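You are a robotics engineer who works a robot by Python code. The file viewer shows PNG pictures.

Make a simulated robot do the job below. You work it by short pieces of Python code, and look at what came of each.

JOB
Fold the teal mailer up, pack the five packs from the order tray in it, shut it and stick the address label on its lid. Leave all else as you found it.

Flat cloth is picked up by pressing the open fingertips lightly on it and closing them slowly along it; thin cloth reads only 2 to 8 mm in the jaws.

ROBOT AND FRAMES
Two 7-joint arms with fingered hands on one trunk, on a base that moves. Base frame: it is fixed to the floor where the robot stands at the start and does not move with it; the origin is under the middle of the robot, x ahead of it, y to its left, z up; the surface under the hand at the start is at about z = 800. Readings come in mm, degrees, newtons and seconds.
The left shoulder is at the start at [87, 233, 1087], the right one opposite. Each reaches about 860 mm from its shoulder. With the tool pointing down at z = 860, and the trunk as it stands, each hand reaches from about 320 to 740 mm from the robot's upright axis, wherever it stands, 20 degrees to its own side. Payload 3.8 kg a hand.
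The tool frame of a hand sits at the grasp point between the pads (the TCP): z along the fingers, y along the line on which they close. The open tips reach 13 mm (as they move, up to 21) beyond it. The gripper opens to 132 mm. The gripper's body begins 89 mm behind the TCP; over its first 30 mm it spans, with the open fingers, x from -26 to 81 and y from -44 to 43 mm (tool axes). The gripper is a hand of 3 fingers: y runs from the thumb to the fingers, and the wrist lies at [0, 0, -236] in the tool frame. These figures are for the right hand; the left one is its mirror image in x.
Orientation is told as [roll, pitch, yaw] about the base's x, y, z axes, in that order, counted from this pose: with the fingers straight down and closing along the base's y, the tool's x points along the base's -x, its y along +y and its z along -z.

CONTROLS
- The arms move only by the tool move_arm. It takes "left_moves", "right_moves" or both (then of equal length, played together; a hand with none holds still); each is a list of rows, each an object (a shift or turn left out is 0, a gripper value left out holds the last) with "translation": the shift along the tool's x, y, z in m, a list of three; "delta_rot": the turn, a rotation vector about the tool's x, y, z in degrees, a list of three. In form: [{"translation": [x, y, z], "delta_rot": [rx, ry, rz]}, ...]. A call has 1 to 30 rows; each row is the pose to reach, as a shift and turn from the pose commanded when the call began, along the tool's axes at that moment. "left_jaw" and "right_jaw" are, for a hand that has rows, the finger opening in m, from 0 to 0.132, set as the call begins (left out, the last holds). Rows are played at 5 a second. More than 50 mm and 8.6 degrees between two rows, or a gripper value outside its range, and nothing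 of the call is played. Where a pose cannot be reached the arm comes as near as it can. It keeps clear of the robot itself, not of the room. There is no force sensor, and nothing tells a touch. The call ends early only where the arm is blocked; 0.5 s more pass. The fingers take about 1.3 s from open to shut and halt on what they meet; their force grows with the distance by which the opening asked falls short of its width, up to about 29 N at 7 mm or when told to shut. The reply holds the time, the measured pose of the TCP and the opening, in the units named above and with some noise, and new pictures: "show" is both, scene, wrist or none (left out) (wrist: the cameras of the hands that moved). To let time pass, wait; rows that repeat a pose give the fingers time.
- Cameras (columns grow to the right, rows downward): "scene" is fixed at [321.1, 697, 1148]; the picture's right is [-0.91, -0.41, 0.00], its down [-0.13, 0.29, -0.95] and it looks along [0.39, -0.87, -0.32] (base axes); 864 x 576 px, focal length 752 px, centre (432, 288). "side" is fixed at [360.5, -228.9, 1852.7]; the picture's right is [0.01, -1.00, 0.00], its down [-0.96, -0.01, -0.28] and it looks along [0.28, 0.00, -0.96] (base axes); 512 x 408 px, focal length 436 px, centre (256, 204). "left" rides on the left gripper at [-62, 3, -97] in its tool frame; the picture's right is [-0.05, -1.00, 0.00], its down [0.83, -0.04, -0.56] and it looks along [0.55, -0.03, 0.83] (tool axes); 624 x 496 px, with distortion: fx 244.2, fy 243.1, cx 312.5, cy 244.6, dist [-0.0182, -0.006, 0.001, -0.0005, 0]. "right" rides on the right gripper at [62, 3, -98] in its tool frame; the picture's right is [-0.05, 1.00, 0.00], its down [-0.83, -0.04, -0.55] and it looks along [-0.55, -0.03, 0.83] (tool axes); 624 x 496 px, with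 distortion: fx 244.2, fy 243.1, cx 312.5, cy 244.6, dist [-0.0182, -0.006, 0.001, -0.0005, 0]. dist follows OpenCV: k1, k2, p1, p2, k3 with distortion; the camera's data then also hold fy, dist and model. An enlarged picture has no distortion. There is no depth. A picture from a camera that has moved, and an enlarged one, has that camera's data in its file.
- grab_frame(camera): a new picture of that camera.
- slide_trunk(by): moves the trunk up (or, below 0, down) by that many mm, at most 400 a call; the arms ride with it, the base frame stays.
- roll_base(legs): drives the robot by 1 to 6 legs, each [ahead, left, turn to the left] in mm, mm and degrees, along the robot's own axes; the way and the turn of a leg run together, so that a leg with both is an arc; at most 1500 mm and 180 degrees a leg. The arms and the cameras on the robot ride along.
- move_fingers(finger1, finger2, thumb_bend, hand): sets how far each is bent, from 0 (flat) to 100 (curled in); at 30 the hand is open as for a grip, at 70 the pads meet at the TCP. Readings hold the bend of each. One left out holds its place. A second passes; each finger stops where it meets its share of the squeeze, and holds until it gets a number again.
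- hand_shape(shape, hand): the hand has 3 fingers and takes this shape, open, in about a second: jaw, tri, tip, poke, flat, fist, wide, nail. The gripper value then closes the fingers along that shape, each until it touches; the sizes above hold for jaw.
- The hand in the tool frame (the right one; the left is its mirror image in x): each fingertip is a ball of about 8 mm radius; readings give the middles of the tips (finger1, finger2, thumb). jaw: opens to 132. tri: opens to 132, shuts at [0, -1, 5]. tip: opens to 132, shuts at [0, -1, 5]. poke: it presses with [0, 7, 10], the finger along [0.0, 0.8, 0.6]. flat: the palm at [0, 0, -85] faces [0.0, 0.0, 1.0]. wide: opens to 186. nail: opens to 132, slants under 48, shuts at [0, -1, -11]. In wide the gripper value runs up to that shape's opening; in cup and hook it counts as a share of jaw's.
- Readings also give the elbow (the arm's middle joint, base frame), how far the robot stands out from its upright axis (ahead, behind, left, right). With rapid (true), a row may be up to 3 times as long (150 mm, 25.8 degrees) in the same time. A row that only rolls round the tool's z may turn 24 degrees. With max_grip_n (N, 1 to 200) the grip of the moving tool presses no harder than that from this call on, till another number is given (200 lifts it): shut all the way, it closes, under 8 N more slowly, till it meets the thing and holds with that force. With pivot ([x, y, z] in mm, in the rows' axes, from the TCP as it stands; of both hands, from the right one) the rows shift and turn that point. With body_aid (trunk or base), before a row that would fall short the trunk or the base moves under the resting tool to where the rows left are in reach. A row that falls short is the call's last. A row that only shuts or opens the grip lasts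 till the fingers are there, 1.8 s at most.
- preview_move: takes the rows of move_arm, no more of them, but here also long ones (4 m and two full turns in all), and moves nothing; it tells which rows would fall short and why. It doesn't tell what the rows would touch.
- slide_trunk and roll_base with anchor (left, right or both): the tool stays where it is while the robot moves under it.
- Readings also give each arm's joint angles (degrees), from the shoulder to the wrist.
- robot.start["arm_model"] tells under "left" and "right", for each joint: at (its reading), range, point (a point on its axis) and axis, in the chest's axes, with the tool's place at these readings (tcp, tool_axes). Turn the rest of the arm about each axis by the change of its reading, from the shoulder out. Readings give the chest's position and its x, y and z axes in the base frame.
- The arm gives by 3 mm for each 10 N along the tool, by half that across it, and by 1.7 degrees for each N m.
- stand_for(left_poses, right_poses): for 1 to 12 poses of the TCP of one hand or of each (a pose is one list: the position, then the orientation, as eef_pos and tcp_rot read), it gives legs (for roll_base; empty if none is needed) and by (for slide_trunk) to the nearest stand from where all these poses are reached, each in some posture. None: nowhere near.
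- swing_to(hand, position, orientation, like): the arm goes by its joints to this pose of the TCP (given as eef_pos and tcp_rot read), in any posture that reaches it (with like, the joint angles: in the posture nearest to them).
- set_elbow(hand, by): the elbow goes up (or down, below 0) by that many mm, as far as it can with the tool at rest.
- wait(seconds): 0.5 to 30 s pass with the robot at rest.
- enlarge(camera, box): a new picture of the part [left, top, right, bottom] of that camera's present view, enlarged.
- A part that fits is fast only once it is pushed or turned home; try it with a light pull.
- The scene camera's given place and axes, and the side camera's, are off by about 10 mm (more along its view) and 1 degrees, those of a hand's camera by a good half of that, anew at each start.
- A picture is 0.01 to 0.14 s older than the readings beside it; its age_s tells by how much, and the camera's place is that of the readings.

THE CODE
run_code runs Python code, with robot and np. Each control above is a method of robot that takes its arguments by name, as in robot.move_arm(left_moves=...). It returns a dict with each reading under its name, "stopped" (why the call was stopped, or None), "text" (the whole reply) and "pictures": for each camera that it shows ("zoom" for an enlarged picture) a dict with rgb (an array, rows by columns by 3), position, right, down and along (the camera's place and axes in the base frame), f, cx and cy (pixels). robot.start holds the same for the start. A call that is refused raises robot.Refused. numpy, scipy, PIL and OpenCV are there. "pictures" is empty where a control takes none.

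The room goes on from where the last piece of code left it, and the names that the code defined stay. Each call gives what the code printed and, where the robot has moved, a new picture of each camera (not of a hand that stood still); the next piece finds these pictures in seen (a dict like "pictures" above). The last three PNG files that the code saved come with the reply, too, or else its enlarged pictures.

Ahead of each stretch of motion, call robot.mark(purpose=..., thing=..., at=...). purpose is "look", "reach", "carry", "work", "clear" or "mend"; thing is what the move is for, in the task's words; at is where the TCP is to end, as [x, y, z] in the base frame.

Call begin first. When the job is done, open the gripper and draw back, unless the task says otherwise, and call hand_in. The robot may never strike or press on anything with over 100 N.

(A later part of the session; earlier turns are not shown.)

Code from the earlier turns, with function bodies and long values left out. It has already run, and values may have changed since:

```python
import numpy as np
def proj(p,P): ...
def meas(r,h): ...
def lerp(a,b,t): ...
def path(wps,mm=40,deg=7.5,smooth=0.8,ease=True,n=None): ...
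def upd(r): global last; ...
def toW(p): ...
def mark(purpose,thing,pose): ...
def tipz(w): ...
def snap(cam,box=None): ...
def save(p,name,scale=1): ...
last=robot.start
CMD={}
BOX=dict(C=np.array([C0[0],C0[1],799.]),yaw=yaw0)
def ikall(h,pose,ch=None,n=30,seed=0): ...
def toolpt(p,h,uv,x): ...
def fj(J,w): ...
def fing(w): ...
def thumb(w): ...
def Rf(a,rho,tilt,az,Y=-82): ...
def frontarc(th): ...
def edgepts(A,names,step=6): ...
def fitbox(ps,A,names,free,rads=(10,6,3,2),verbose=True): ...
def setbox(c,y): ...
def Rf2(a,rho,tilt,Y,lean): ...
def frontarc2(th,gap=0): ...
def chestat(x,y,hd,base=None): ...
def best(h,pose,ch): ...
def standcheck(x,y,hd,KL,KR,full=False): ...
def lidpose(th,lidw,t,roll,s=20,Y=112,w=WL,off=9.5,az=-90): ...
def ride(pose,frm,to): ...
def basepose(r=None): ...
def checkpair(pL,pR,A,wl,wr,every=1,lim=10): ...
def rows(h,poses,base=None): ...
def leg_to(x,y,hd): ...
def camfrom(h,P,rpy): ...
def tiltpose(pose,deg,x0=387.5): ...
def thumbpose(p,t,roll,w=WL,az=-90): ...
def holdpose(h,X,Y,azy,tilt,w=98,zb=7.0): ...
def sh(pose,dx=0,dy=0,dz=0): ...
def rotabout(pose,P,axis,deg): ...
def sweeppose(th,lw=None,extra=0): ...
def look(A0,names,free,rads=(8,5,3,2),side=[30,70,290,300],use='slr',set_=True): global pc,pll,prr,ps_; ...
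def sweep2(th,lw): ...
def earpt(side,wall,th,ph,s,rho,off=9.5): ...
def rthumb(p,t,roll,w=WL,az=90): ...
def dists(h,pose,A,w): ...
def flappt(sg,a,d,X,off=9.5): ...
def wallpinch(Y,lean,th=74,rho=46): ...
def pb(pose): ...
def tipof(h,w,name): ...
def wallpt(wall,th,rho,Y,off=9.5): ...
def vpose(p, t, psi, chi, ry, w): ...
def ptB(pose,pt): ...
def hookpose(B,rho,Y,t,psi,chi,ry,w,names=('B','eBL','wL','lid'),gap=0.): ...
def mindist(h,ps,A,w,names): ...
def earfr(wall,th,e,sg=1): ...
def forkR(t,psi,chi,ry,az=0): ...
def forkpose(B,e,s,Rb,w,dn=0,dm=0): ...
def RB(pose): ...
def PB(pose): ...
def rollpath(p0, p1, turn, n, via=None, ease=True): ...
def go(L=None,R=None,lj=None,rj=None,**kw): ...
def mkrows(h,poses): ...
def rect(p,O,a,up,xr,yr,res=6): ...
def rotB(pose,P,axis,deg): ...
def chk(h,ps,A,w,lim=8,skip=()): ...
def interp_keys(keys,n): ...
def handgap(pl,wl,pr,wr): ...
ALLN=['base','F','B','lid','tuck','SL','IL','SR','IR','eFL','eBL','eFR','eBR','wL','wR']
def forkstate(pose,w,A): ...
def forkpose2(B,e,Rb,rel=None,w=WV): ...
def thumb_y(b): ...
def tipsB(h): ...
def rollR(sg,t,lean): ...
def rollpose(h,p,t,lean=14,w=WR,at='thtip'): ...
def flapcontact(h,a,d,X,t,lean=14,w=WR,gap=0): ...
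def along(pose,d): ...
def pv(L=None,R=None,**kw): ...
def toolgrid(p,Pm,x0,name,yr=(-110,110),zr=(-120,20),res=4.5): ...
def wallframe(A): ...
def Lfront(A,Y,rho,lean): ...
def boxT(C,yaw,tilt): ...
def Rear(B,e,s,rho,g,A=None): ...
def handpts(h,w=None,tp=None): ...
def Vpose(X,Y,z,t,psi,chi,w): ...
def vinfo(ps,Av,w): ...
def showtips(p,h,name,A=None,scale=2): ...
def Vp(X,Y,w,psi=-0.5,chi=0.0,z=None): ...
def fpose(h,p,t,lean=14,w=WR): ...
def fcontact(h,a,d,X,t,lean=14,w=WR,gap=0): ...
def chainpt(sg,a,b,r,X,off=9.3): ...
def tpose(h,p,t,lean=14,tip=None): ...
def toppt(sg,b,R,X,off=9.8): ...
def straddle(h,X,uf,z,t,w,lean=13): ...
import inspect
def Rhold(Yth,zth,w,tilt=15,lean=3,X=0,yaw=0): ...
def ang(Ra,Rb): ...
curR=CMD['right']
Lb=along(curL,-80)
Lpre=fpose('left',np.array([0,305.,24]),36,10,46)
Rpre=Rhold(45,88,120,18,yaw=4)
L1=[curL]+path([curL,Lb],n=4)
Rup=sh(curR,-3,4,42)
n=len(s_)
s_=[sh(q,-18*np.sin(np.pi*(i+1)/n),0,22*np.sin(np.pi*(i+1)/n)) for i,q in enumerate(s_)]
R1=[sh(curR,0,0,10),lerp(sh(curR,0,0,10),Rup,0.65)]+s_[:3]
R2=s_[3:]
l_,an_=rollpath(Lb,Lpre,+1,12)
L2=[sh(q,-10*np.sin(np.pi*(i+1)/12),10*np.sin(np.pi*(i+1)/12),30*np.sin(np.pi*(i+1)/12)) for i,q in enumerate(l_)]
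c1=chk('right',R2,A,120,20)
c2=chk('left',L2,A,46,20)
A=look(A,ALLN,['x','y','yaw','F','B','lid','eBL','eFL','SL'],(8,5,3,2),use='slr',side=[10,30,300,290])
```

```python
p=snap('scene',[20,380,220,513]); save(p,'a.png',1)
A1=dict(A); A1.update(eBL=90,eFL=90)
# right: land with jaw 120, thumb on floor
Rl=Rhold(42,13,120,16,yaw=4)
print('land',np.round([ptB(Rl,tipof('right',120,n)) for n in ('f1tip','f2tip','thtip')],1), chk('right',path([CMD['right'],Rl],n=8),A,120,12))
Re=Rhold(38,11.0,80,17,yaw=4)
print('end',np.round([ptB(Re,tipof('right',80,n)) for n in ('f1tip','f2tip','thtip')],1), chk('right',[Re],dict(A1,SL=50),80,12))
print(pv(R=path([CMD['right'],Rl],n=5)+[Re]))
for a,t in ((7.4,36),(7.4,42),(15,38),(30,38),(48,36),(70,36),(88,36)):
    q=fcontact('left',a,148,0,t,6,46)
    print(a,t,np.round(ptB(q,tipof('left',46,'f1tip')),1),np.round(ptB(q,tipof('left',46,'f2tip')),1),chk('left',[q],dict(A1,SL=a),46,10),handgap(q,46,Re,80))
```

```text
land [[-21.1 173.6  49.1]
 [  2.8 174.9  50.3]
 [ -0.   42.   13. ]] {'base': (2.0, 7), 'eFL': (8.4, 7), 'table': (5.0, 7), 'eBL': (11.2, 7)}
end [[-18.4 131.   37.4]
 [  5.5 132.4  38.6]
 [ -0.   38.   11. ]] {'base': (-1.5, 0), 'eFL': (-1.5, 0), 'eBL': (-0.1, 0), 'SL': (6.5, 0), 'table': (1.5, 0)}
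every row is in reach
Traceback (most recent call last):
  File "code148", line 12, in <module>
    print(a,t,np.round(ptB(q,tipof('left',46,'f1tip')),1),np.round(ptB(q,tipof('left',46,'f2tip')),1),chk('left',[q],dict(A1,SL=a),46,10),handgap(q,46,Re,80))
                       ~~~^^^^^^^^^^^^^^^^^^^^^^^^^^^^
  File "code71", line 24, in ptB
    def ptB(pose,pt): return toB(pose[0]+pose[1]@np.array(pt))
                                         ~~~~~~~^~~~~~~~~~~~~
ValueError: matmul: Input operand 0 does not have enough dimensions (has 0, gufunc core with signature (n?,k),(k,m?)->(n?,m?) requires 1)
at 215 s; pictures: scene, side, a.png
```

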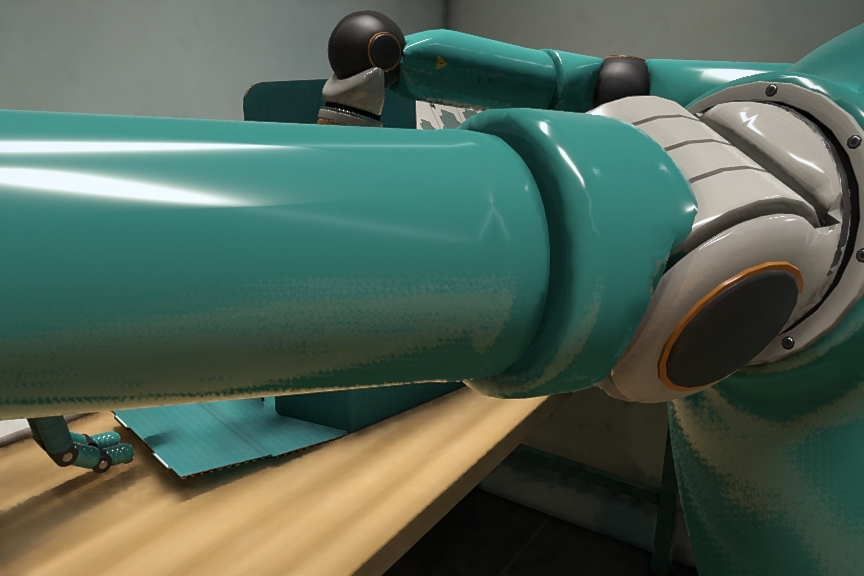

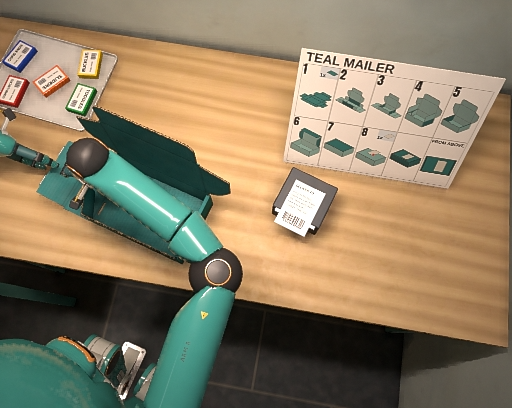

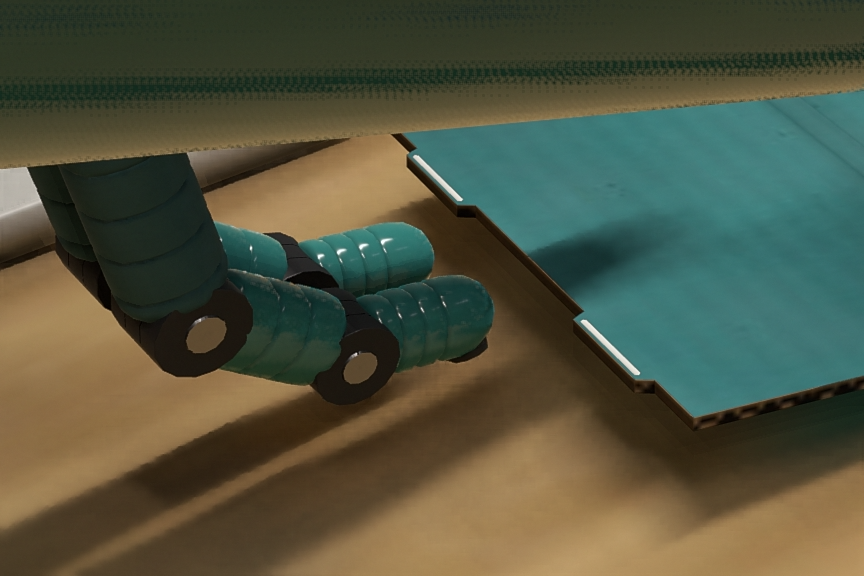

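```python
import cv2
from PIL import Image
def drawhand(p,h,w,pose=None,scale=1,img=None,col=(255,255,0)):
    pose=pose or meas(last,h)
    P,N=handpts(h,w)
    im=(p['rgb'].copy() if img is None else img)
    for q,nm in zip(P,N):
        if nm in('palm','flange','wrist','cam','cam2'): continue
        W=pose[0]+pose[1]@q[:3]
        uv=np.array(proj(p,W)).ravel()[:2]
        d=(W-np.array(p['position']))@np.array(p['along'])
        cv2.circle(im,(int(uv[0]),int(uv[1])),max(1,int(q[3]*p['f']/d)),col,1)
    return im
p=snap('scene',[20,380,220,513])
Image.fromarray(drawhand(p,'left',45)).save('a.png')
p2=snap('left',[80,150,400,400])
Image.fromarray(drawhand(p2,'left',45)).save('b.png')
r_=fcontact('left',7.4,148,0,30,6,46); print(type(r_),len(r_),r_[1:] )
print(last['left_bend'])
```

```text
<class 'tuple'> 2 (12.9140625,)
[57.0, 57.0, 56.0]
at 215 s; pictures: a.png, b.png
```

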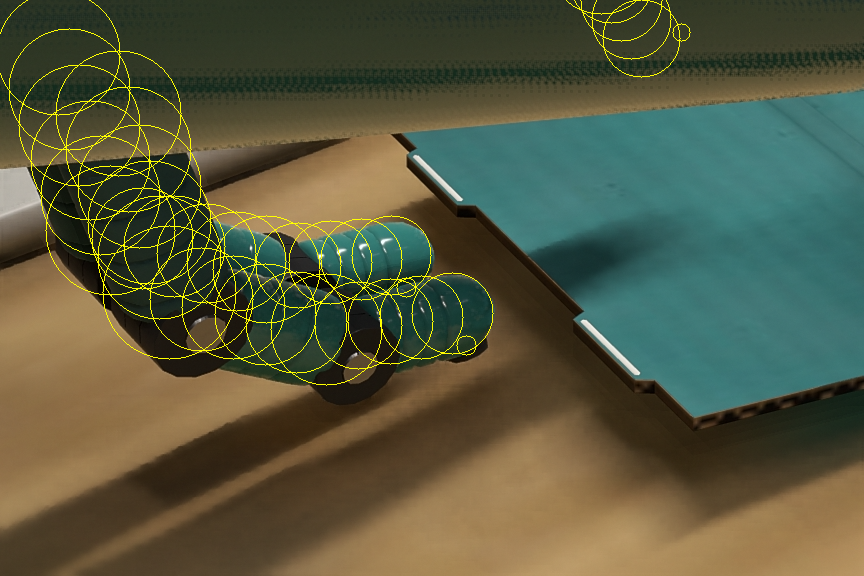

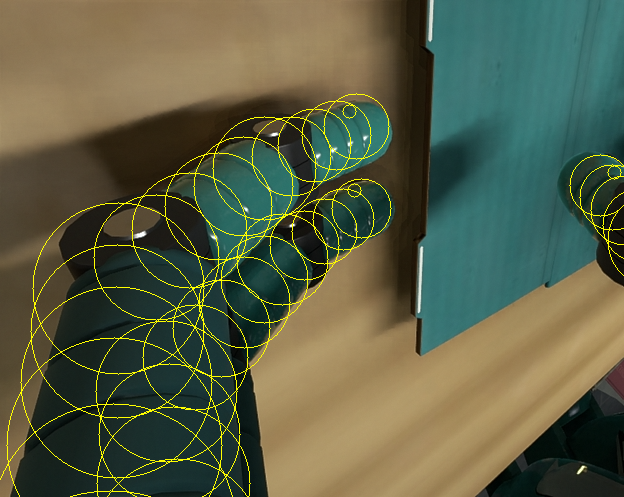

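```python
Rl=Rhold(41,10.5,120,16,X=9,yaw=4)
Re=Rhold(38,9.5,80,17,X=6.5,yaw=4)
Rm=lerp(CMD['right'],Rl,0.0)
R1=path([CMD['right'],Rl],n=6)
La=fpose('left',np.array([0,291.,12.5]),30,5,46)
Lu=fpose('left',np.array([0,274.,11.5]),30,5,46)
L1=path([CMD['left'],La],n=6)
print(chk('left',L1+[Lu],A,46,6),chk('right',R1,A,120,8))
mark('reach','left ears of the mailer',Rl)
go(L=L1,R=R1)
print(np.round(tipsB('right'),1),np.round(tipsB('left'),1))
mark('work','left ears of the mailer (fold them in)',Re)
go(L=[lerp(La,Lu,.35),lerp(La,Lu,.75),Lu],R=[lerp(Rl,Re,.6),Re,Re],rj=80)
print(np.round(tipsB('right'),1),np.round(tipsB('left'),1))
A.update(eBL=88,eFL=88)
A=look(A,ALLN,['x','y','yaw','F','B','eBL','eFL','SL'],(8,5,3,2),use='slr',side=[10,30,300,290])
```

```text
{'table': (-0.3, 6), 'IL': (-3.1, 6)} {'base': (-0.5, 5), 'eFL': (5.3, 5), 'eBL': (6.5, 5), 'table': (2.5, 5)}
[[-11.4 172.3  48.3]
 [ 12.6 174.   49.8]
 [  9.9  42.4  12.7]] [[ 11.2 290.7  12.6]
 [-12.5 290.7   9.9]
 [ -0.7 236.5  42.9]]
[[ -9.7 131.2  39.7]
 [ 12.8 144.7  42.9]
 [  9.   41.8  13.7]] [[ 10.5 273.7  11.4]
 [-13.2 273.7   8.6]
 [ -1.5 219.5  41.6]]
fit [651.6  21.  799. ] -23.84 {'F': 92.0, 'B': 85.3, 'lid': -0.5, 'eBL': 89.4, 'eFL': 86.2, 'eBR': 90.7, 'eFR': 89.0, 'SR': 90.0, 'IR': 180.0, 'SL': 9.6, 'IL': 0.0} inl 399 of 512
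at 219 s; pictures: scene, right, left, side, a.png, b.png
```

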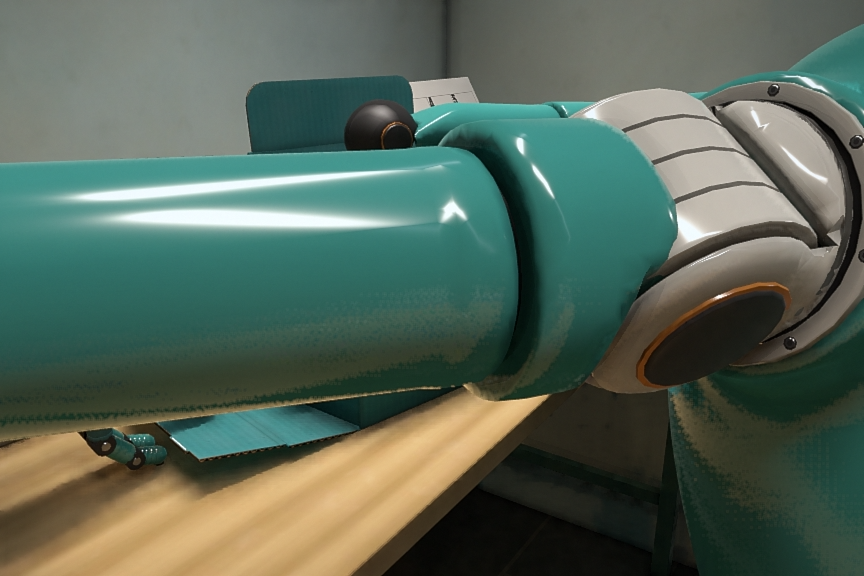

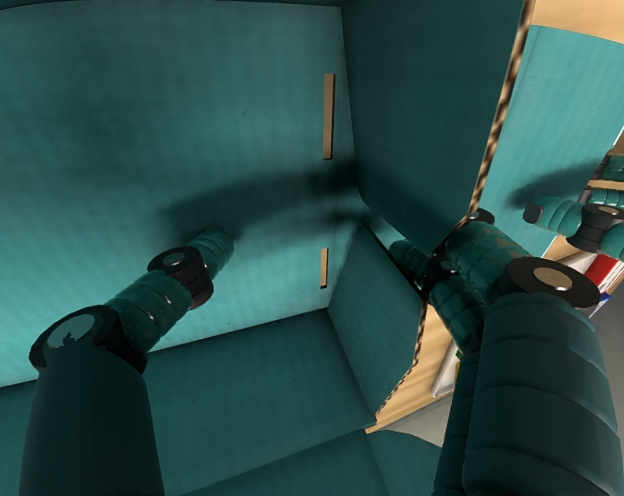

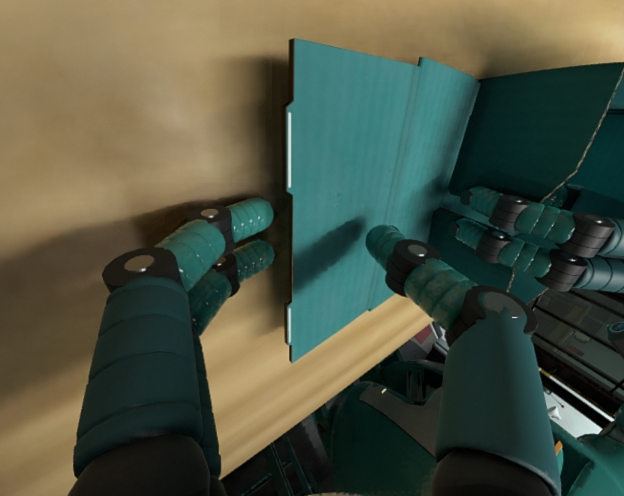

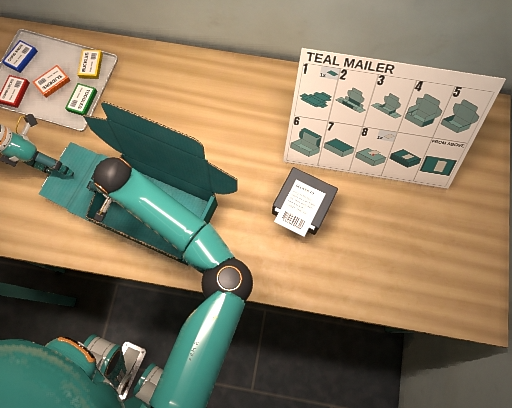

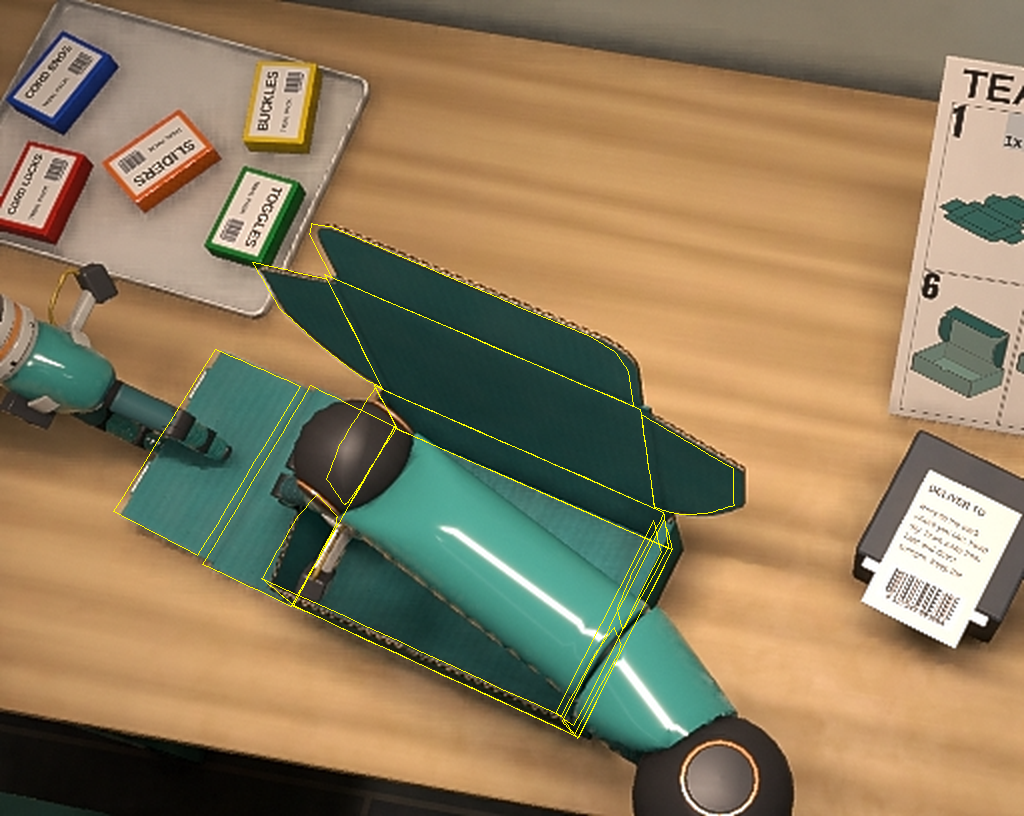

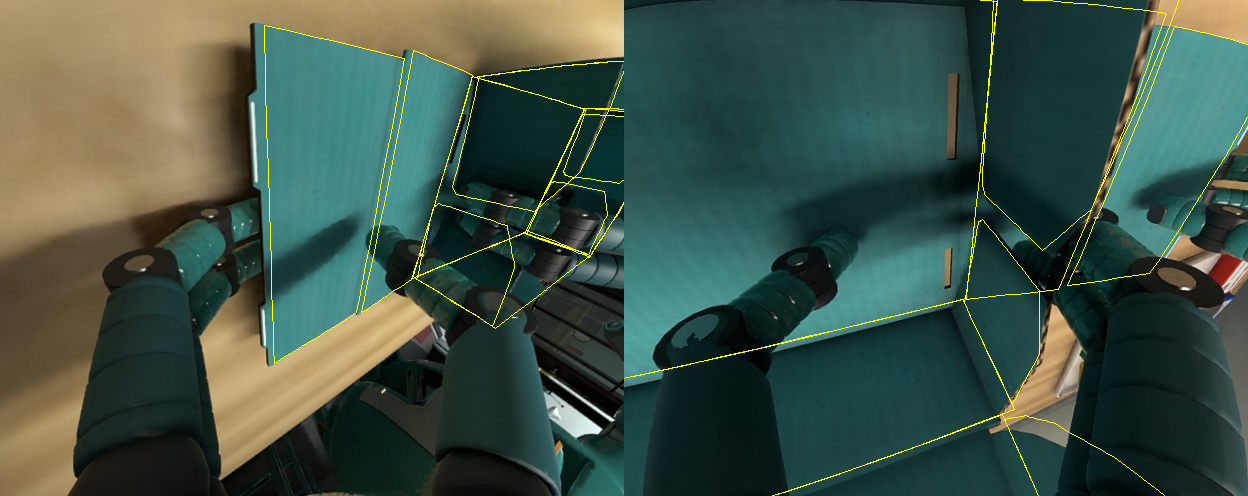

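```python
r_=robot.grab_frame(camera='right')
print({k:v for k,v in r_.items() if k.startswith('right_') or k=='t'})
upd(r_) if 'right_eef_pos' in r_ else None
print(np.round(tipsB('right'),1),np.round(tipsB('left'),1))
C0=dict(BOX)
c=toW(np.array([0,-16.,0])); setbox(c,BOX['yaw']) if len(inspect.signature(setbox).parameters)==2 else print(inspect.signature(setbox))
A.update(F=90,B=87,eBL=80,eFL=80,SL=9)
A=look(A,ALLN,['x','y','yaw','F','B','eBL','eFL','SL'],(14,10,8,5,3,2),use='slr',side=[10,30,300,290])
print(np.round(tipsB('right'),1),np.round(tipsB('left'),1))
```

```text
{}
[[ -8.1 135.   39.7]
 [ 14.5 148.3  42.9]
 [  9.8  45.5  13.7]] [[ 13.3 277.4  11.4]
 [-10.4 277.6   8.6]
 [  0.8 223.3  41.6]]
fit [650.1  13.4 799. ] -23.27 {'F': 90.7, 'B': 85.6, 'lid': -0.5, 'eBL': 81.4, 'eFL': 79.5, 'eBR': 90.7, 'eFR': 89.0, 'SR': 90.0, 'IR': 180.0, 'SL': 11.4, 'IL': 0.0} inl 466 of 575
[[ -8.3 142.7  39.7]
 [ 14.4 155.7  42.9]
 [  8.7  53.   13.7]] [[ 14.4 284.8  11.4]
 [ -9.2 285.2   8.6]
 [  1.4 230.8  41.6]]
at 219 s; pictures: a.png, b.png
```

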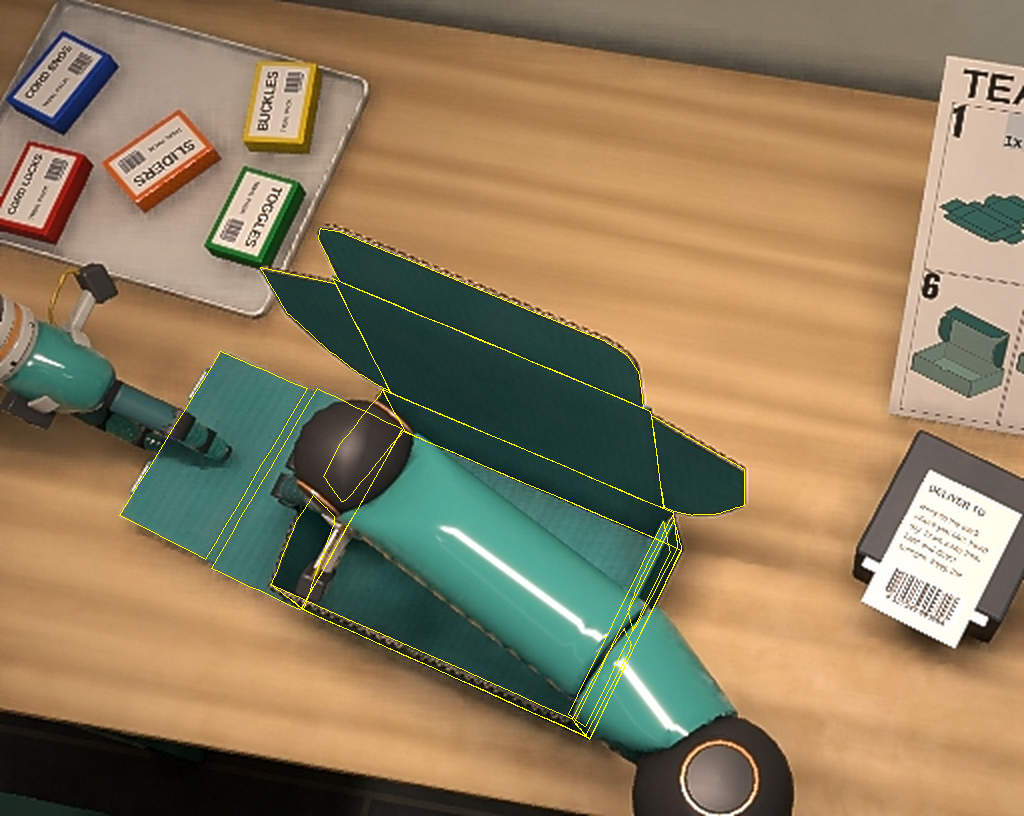

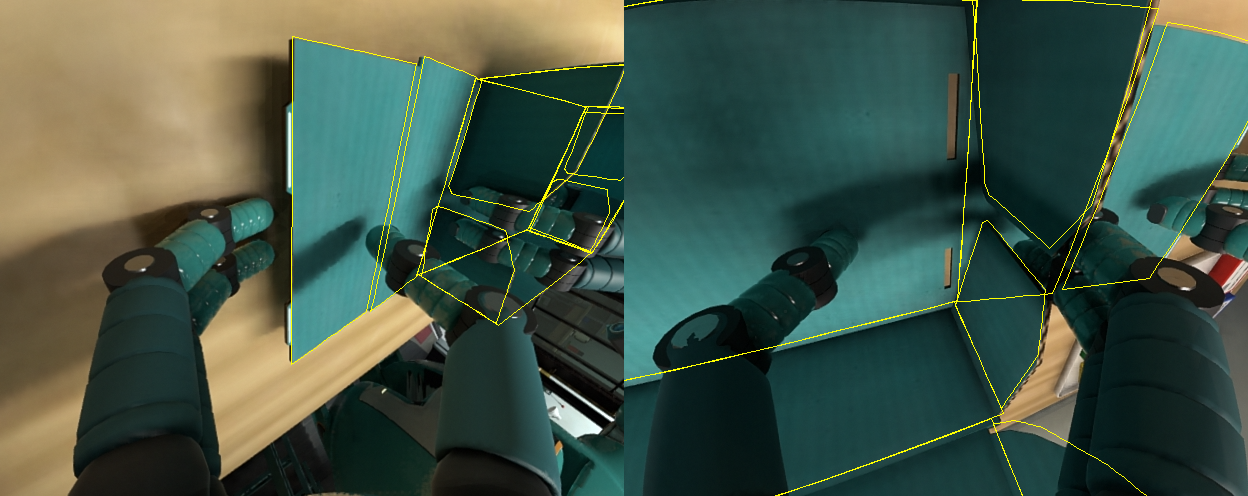

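```python
r_=robot.wait(seconds=0.5); upd(r_)
print(last['right_fingertips'],last['right_bend'],last['right_grip_width'])
print(pb(meas(last,'right')),pb(CMD['right']))
print(np.round(tipsB('right'),1),np.round(tipsB('left'),1))
p=snap('right',[250,120,550,360]); save(p,'a.png',1.5)
p=snap('left',[400,100,624,300]); save(p,'b.png',1.5)
p=snap('scene',[60,380,460,560]); save(p,'c.png',1.2)
```

```text
[[12.4, 47.9, 6.0], [-13.2, 47.9, 4.9], [0.5, -49.6, 4.1]] [46.0, 46.0, 45.0] 81.3
P[ 2.  98.8 32.5] x[-1.   -0.04 -0.05] y[-0.05  0.96  0.29] z[ 0.04  0.29 -0.96] P[ 3.5 95.6 27.7] x[-1.   -0.04 -0.05] y[-0.05  0.96  0.29] z[ 0.04  0.29 -0.95]
[[-12.6 145.9  40. ]
 [ 12.9 146.6  42.3]
 [  4.2  52.6  14.2]] [[ 14.4 285.1  11.4]
 [ -9.3 285.5   8.7]
 [  1.4 231.2  41.8]]
at 220 s; pictures: scene, right, side, a.png, b.png, c.png
```

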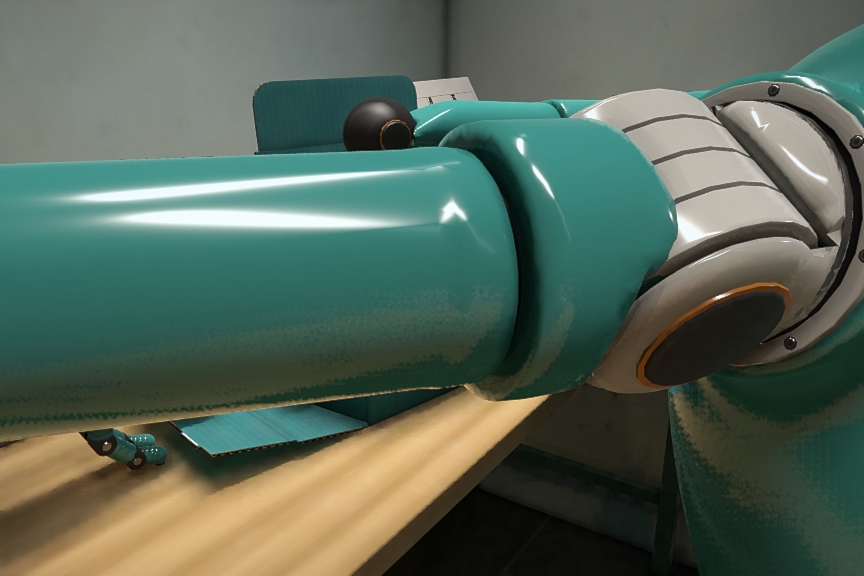

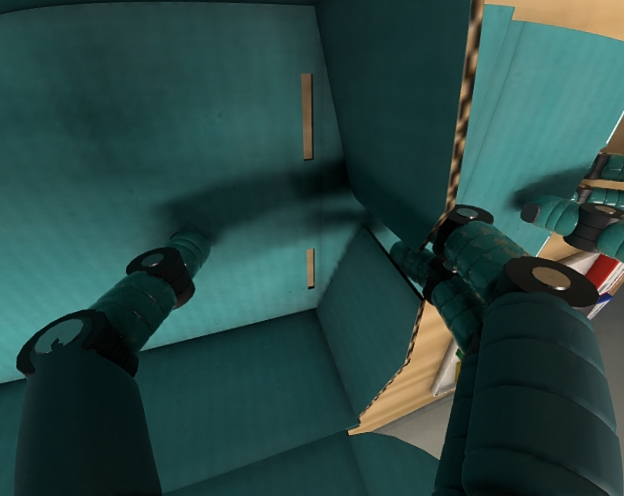

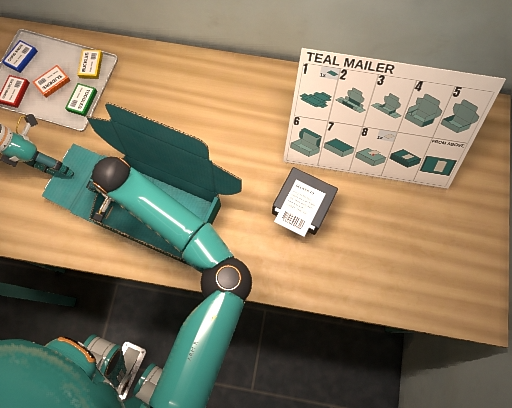

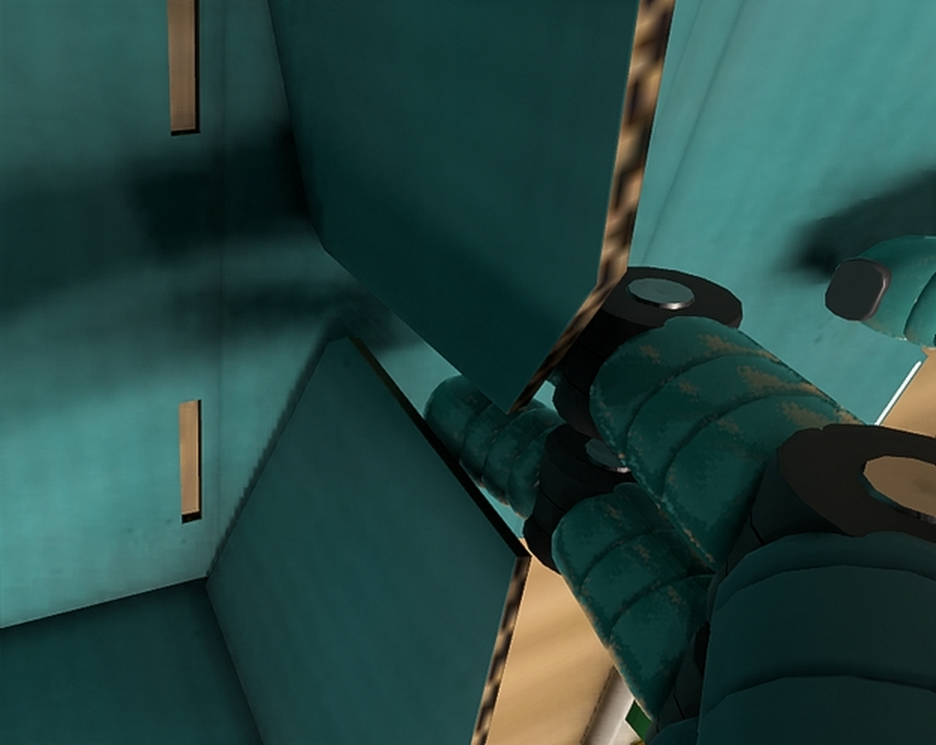

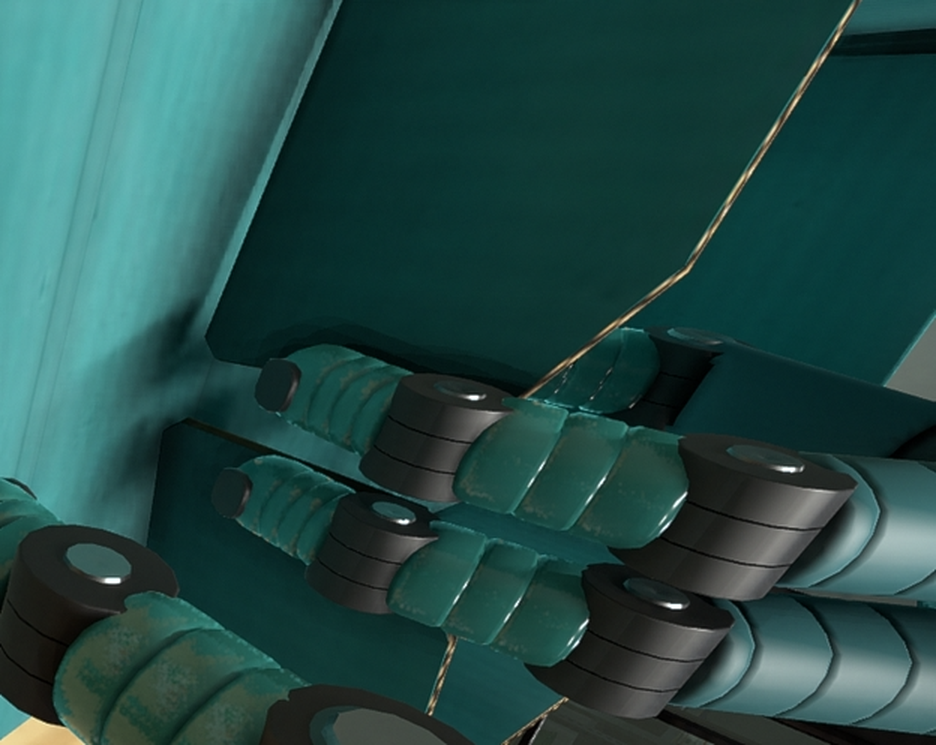

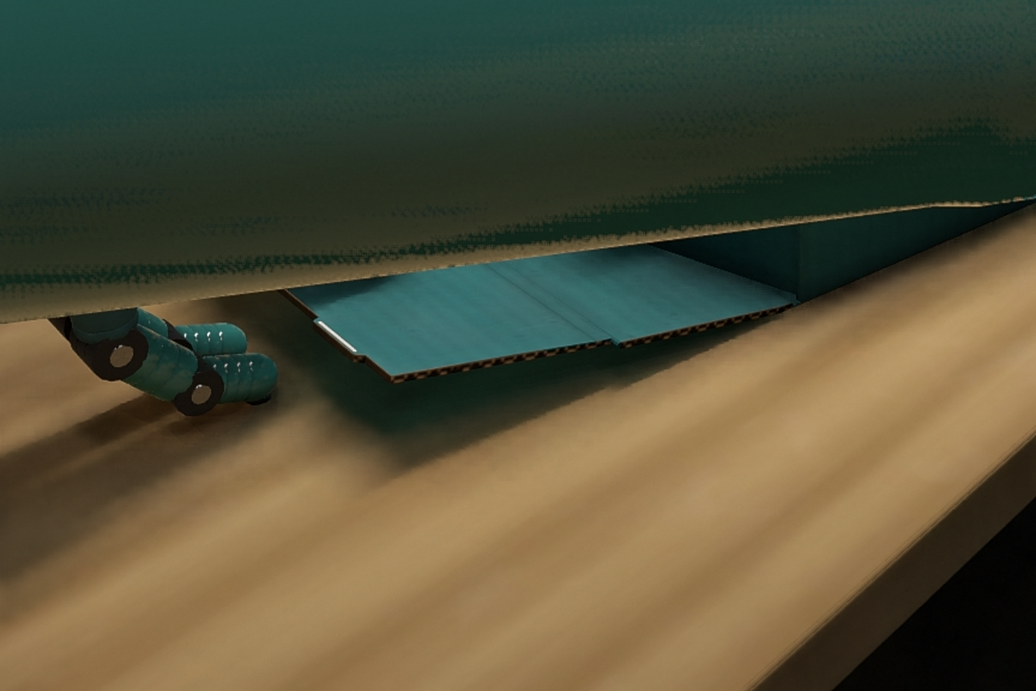

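```python
c=toW(np.array([0,-9.,0])); setbox(c,BOX['yaw'])
A.update(F=90,B=87,eBL=76,eFL=76,SL=11)
A=look(A,ALLN,['x','y','yaw','F','B','eBL','eFL','SL'],(14,10,8,5,3,2),use='slr',side=[10,30,300,290])
print(np.round(tipsB('right'),1),np.round(tipsB('left'),1))
```

```text
fit [646.8   4.7 799. ] -22.94 {'F': 91.1, 'B': 85.3, 'lid': -0.5, 'eBL': 73.6, 'eFL': 77.0, 'eBR': 90.7, 'eFR': 89.0, 'SR': 90.0, 'IR': 180.0, 'SL': 11.8, 'IL': 0.0} inl 468 of 563
[[-12.1 155.3  40. ]
 [ 13.4 155.8  42.3]
 [  4.2  61.9  14.2]] [[ 15.7 294.3  11.4]
 [ -8.  294.9   8.7]
 [  2.4 240.5  41.8]]
at 220 s; pictures: a.png, b.png
```

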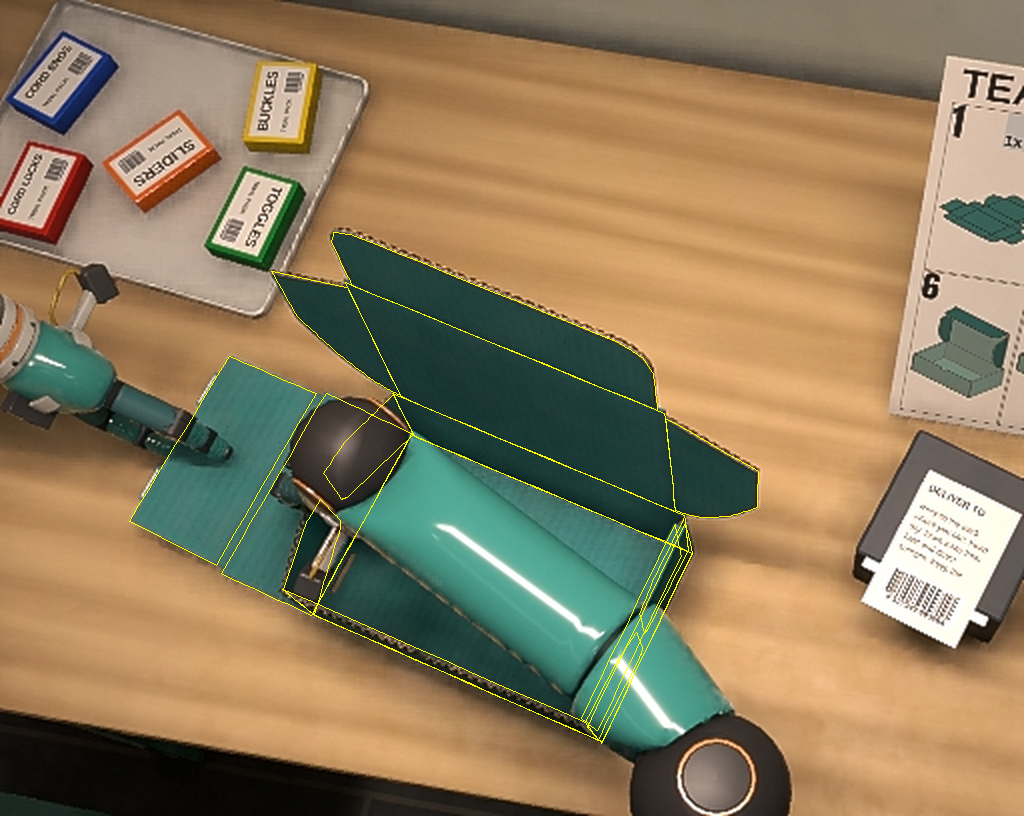

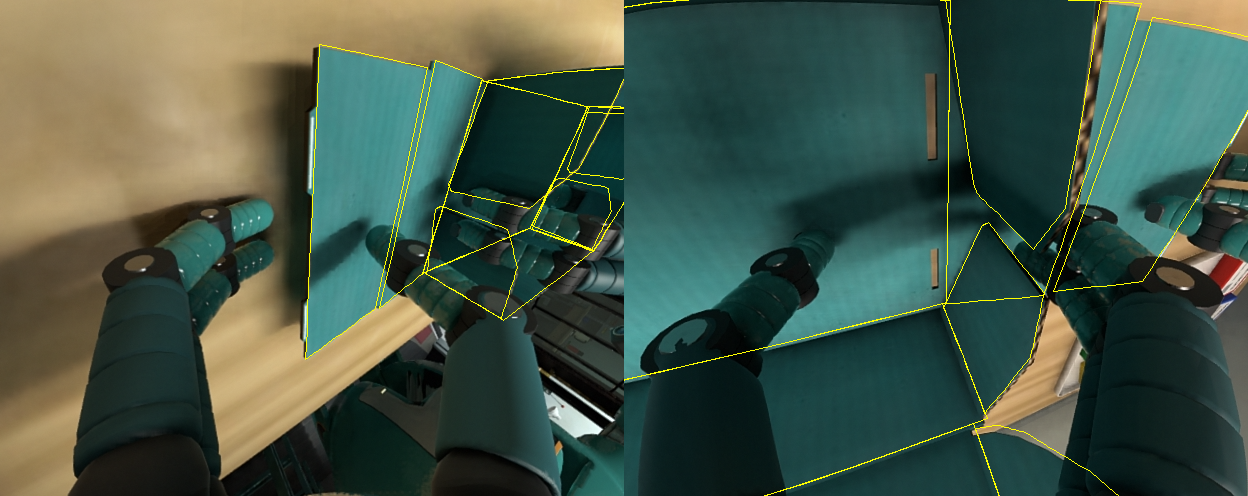

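```python
Re2=Rhold(74,10.2,55,21,X=5,yaw=3)
print(np.round([ptB(Re2,tipof('right',55,n)) for n in ('f1tip','f2tip','thtip')],1), np.round(ptB(Re2,tipof('right',80,'thtip')),1))
mark('work','left ears of the mailer (fold them in)',Re2)
c_=CMD['right']
go(R=[lerp(c_,Re2,.5),lerp(c_,Re2,.85),Re2,Re2,Re2,Re2],rj=55)
print(last['right_fingertips'],last['right_grip_width'])
print(np.round(tipsB('right'),1))
```

```text
[[-10.4 140.9  34. ]
 [ 13.5 141.7  35.2]
 [  5.   74.   10.2]] [ 5.6 62.1  5.4]
[[12.4, 47.9, 6.0], [-13.2, 47.9, 4.9], [0.4, -51.4, 3.8]] 80.9
[[-11.6 151.3  42.9]
 [ 13.9 151.8  45.2]
 [  5.   57.2  13.1]]
at 222 s; pictures: scene, side
```

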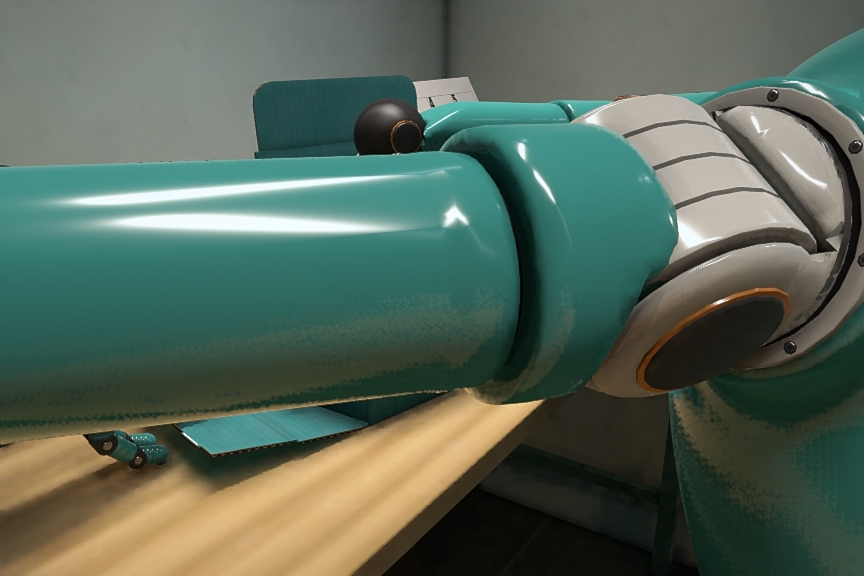

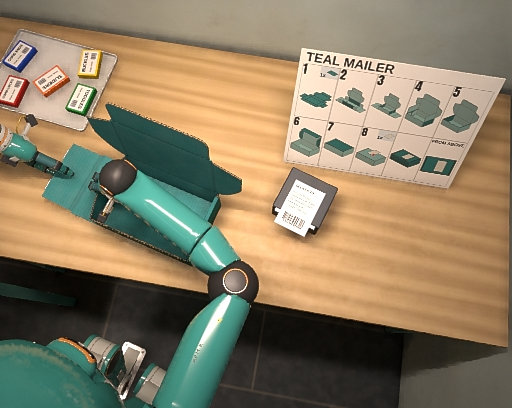

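```python
c=toW(np.array([0,6.,0])); setbox(c,BOX['yaw'])
A.update(eBL=86,eFL=86,SL=13)
A=look(A,ALLN,['x','y','yaw','F','B','eBL','eFL','SL'],(14,10,8,5,3,2),use='slr',side=[10,30,300,290])
print(np.round(tipsB('right'),1),np.round(tipsB('left'),1))
```

```text
fit [647.2   4.3 799. ] -22.98 {'F': 90.9, 'B': 85.4, 'lid': -0.5, 'eBL': 75.4, 'eFL': 77.1, 'eBR': 90.7, 'eFR': 89.0, 'SR': 90.0, 'IR': 180.0, 'SL': 11.8, 'IL': 0.0} inl 483 of 604
[[-12.2 151.4  42.9]
 [ 13.3 151.9  45.2]
 [  4.4  57.4  13.1]] [[ 14.2 294.1  12.4]
 [ -9.5 294.6   9.6]
 [  1.  240.2  42.6]]
at 222 s; pictures: a.png, b.png
```

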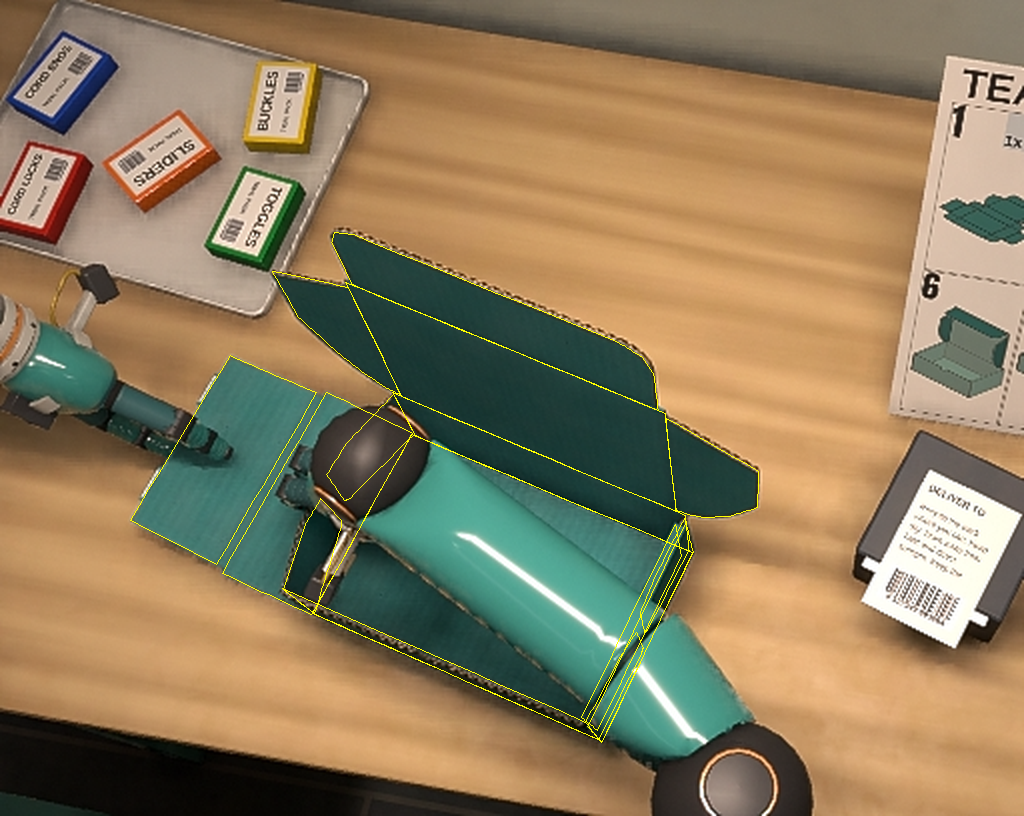

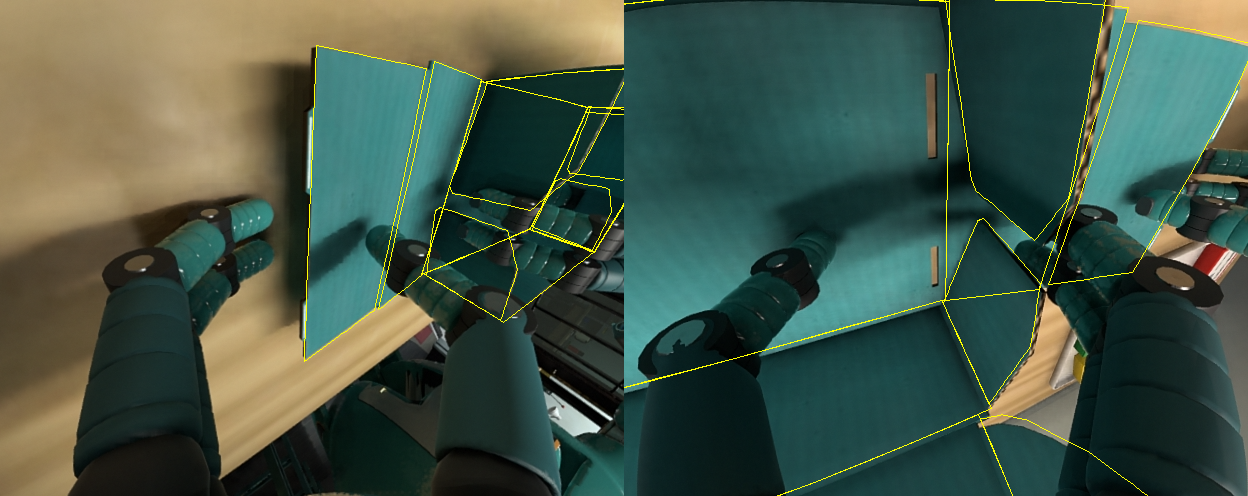

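```python
c_=CMD['right']
Re3=sh(c_,0,-21,0.5)
mark('work','left ears of the mailer (fold them in)',Re3)
go(R=path([c_,Re3],n=4),rj=81)
print(last['right_fingertips'],last['right_grip_width'])
print(np.round(tipsB('right'),1))
```

```text
[[12.8, 48.7, 5.8], [-13.2, 47.9, 4.9], [0.5, -45.4, 4.2]] 81.2
[[-13.8 135.8  44.6]
 [ 12.2 135.6  46.6]
 [  3.3  47.8  13.3]]
at 223 s; pictures: scene, right, side
```

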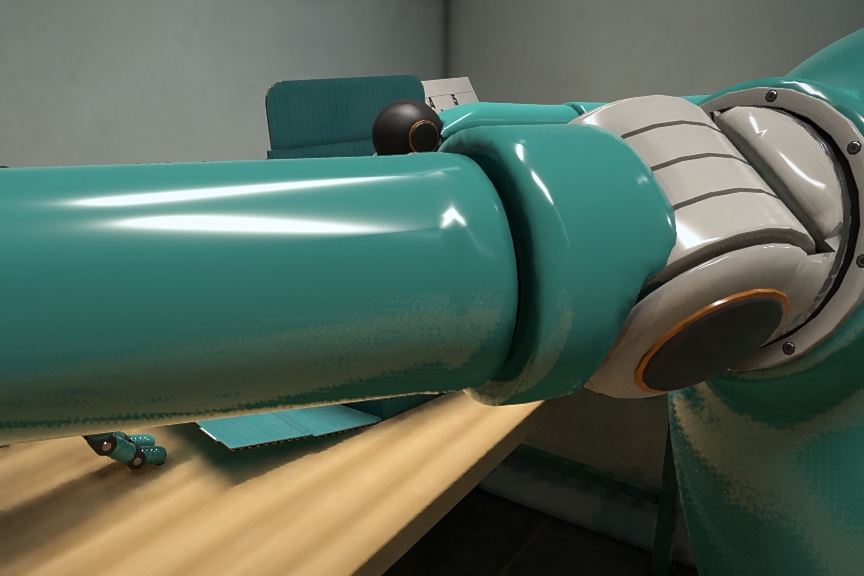

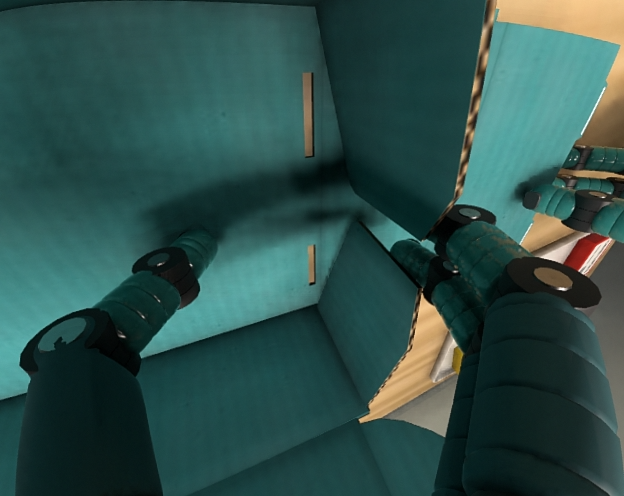

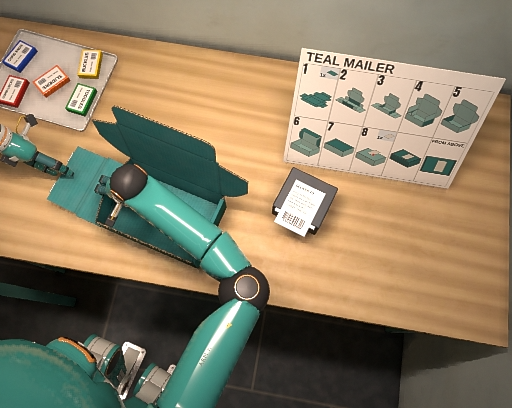

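```python
A.update(eBL=84,eFL=84,SL=13)
A=look(A,ALLN,['x','y','yaw','F','B','eBL','eFL','SL'],(20,14,10,8,5,3,2),use='slr',side=[10,30,300,290])
print(np.round(tipsB('right'),1),np.round(tipsB('left'),1))
```

```text
fit [639.8 -13.1 799. ] -22.12 {'F': 87.8, 'B': 85.3, 'lid': -0.5, 'eBL': 73.6, 'eFL': 78.1, 'eBR': 90.7, 'eFR': 89.0, 'SR': 90.0, 'IR': 180.0, 'SL': 11.9, 'IL': 0.0} inl 510 of 624
[[-11.5 154.9  44.6]
 [ 14.5 154.4  46.6]
 [  4.3  66.7  13.3]] [[ 19.8 313.7  13.5]
 [ -3.9 314.6  10.7]
 [  5.8 260.   43.7]]
at 224 s; pictures: a.png, b.png
```

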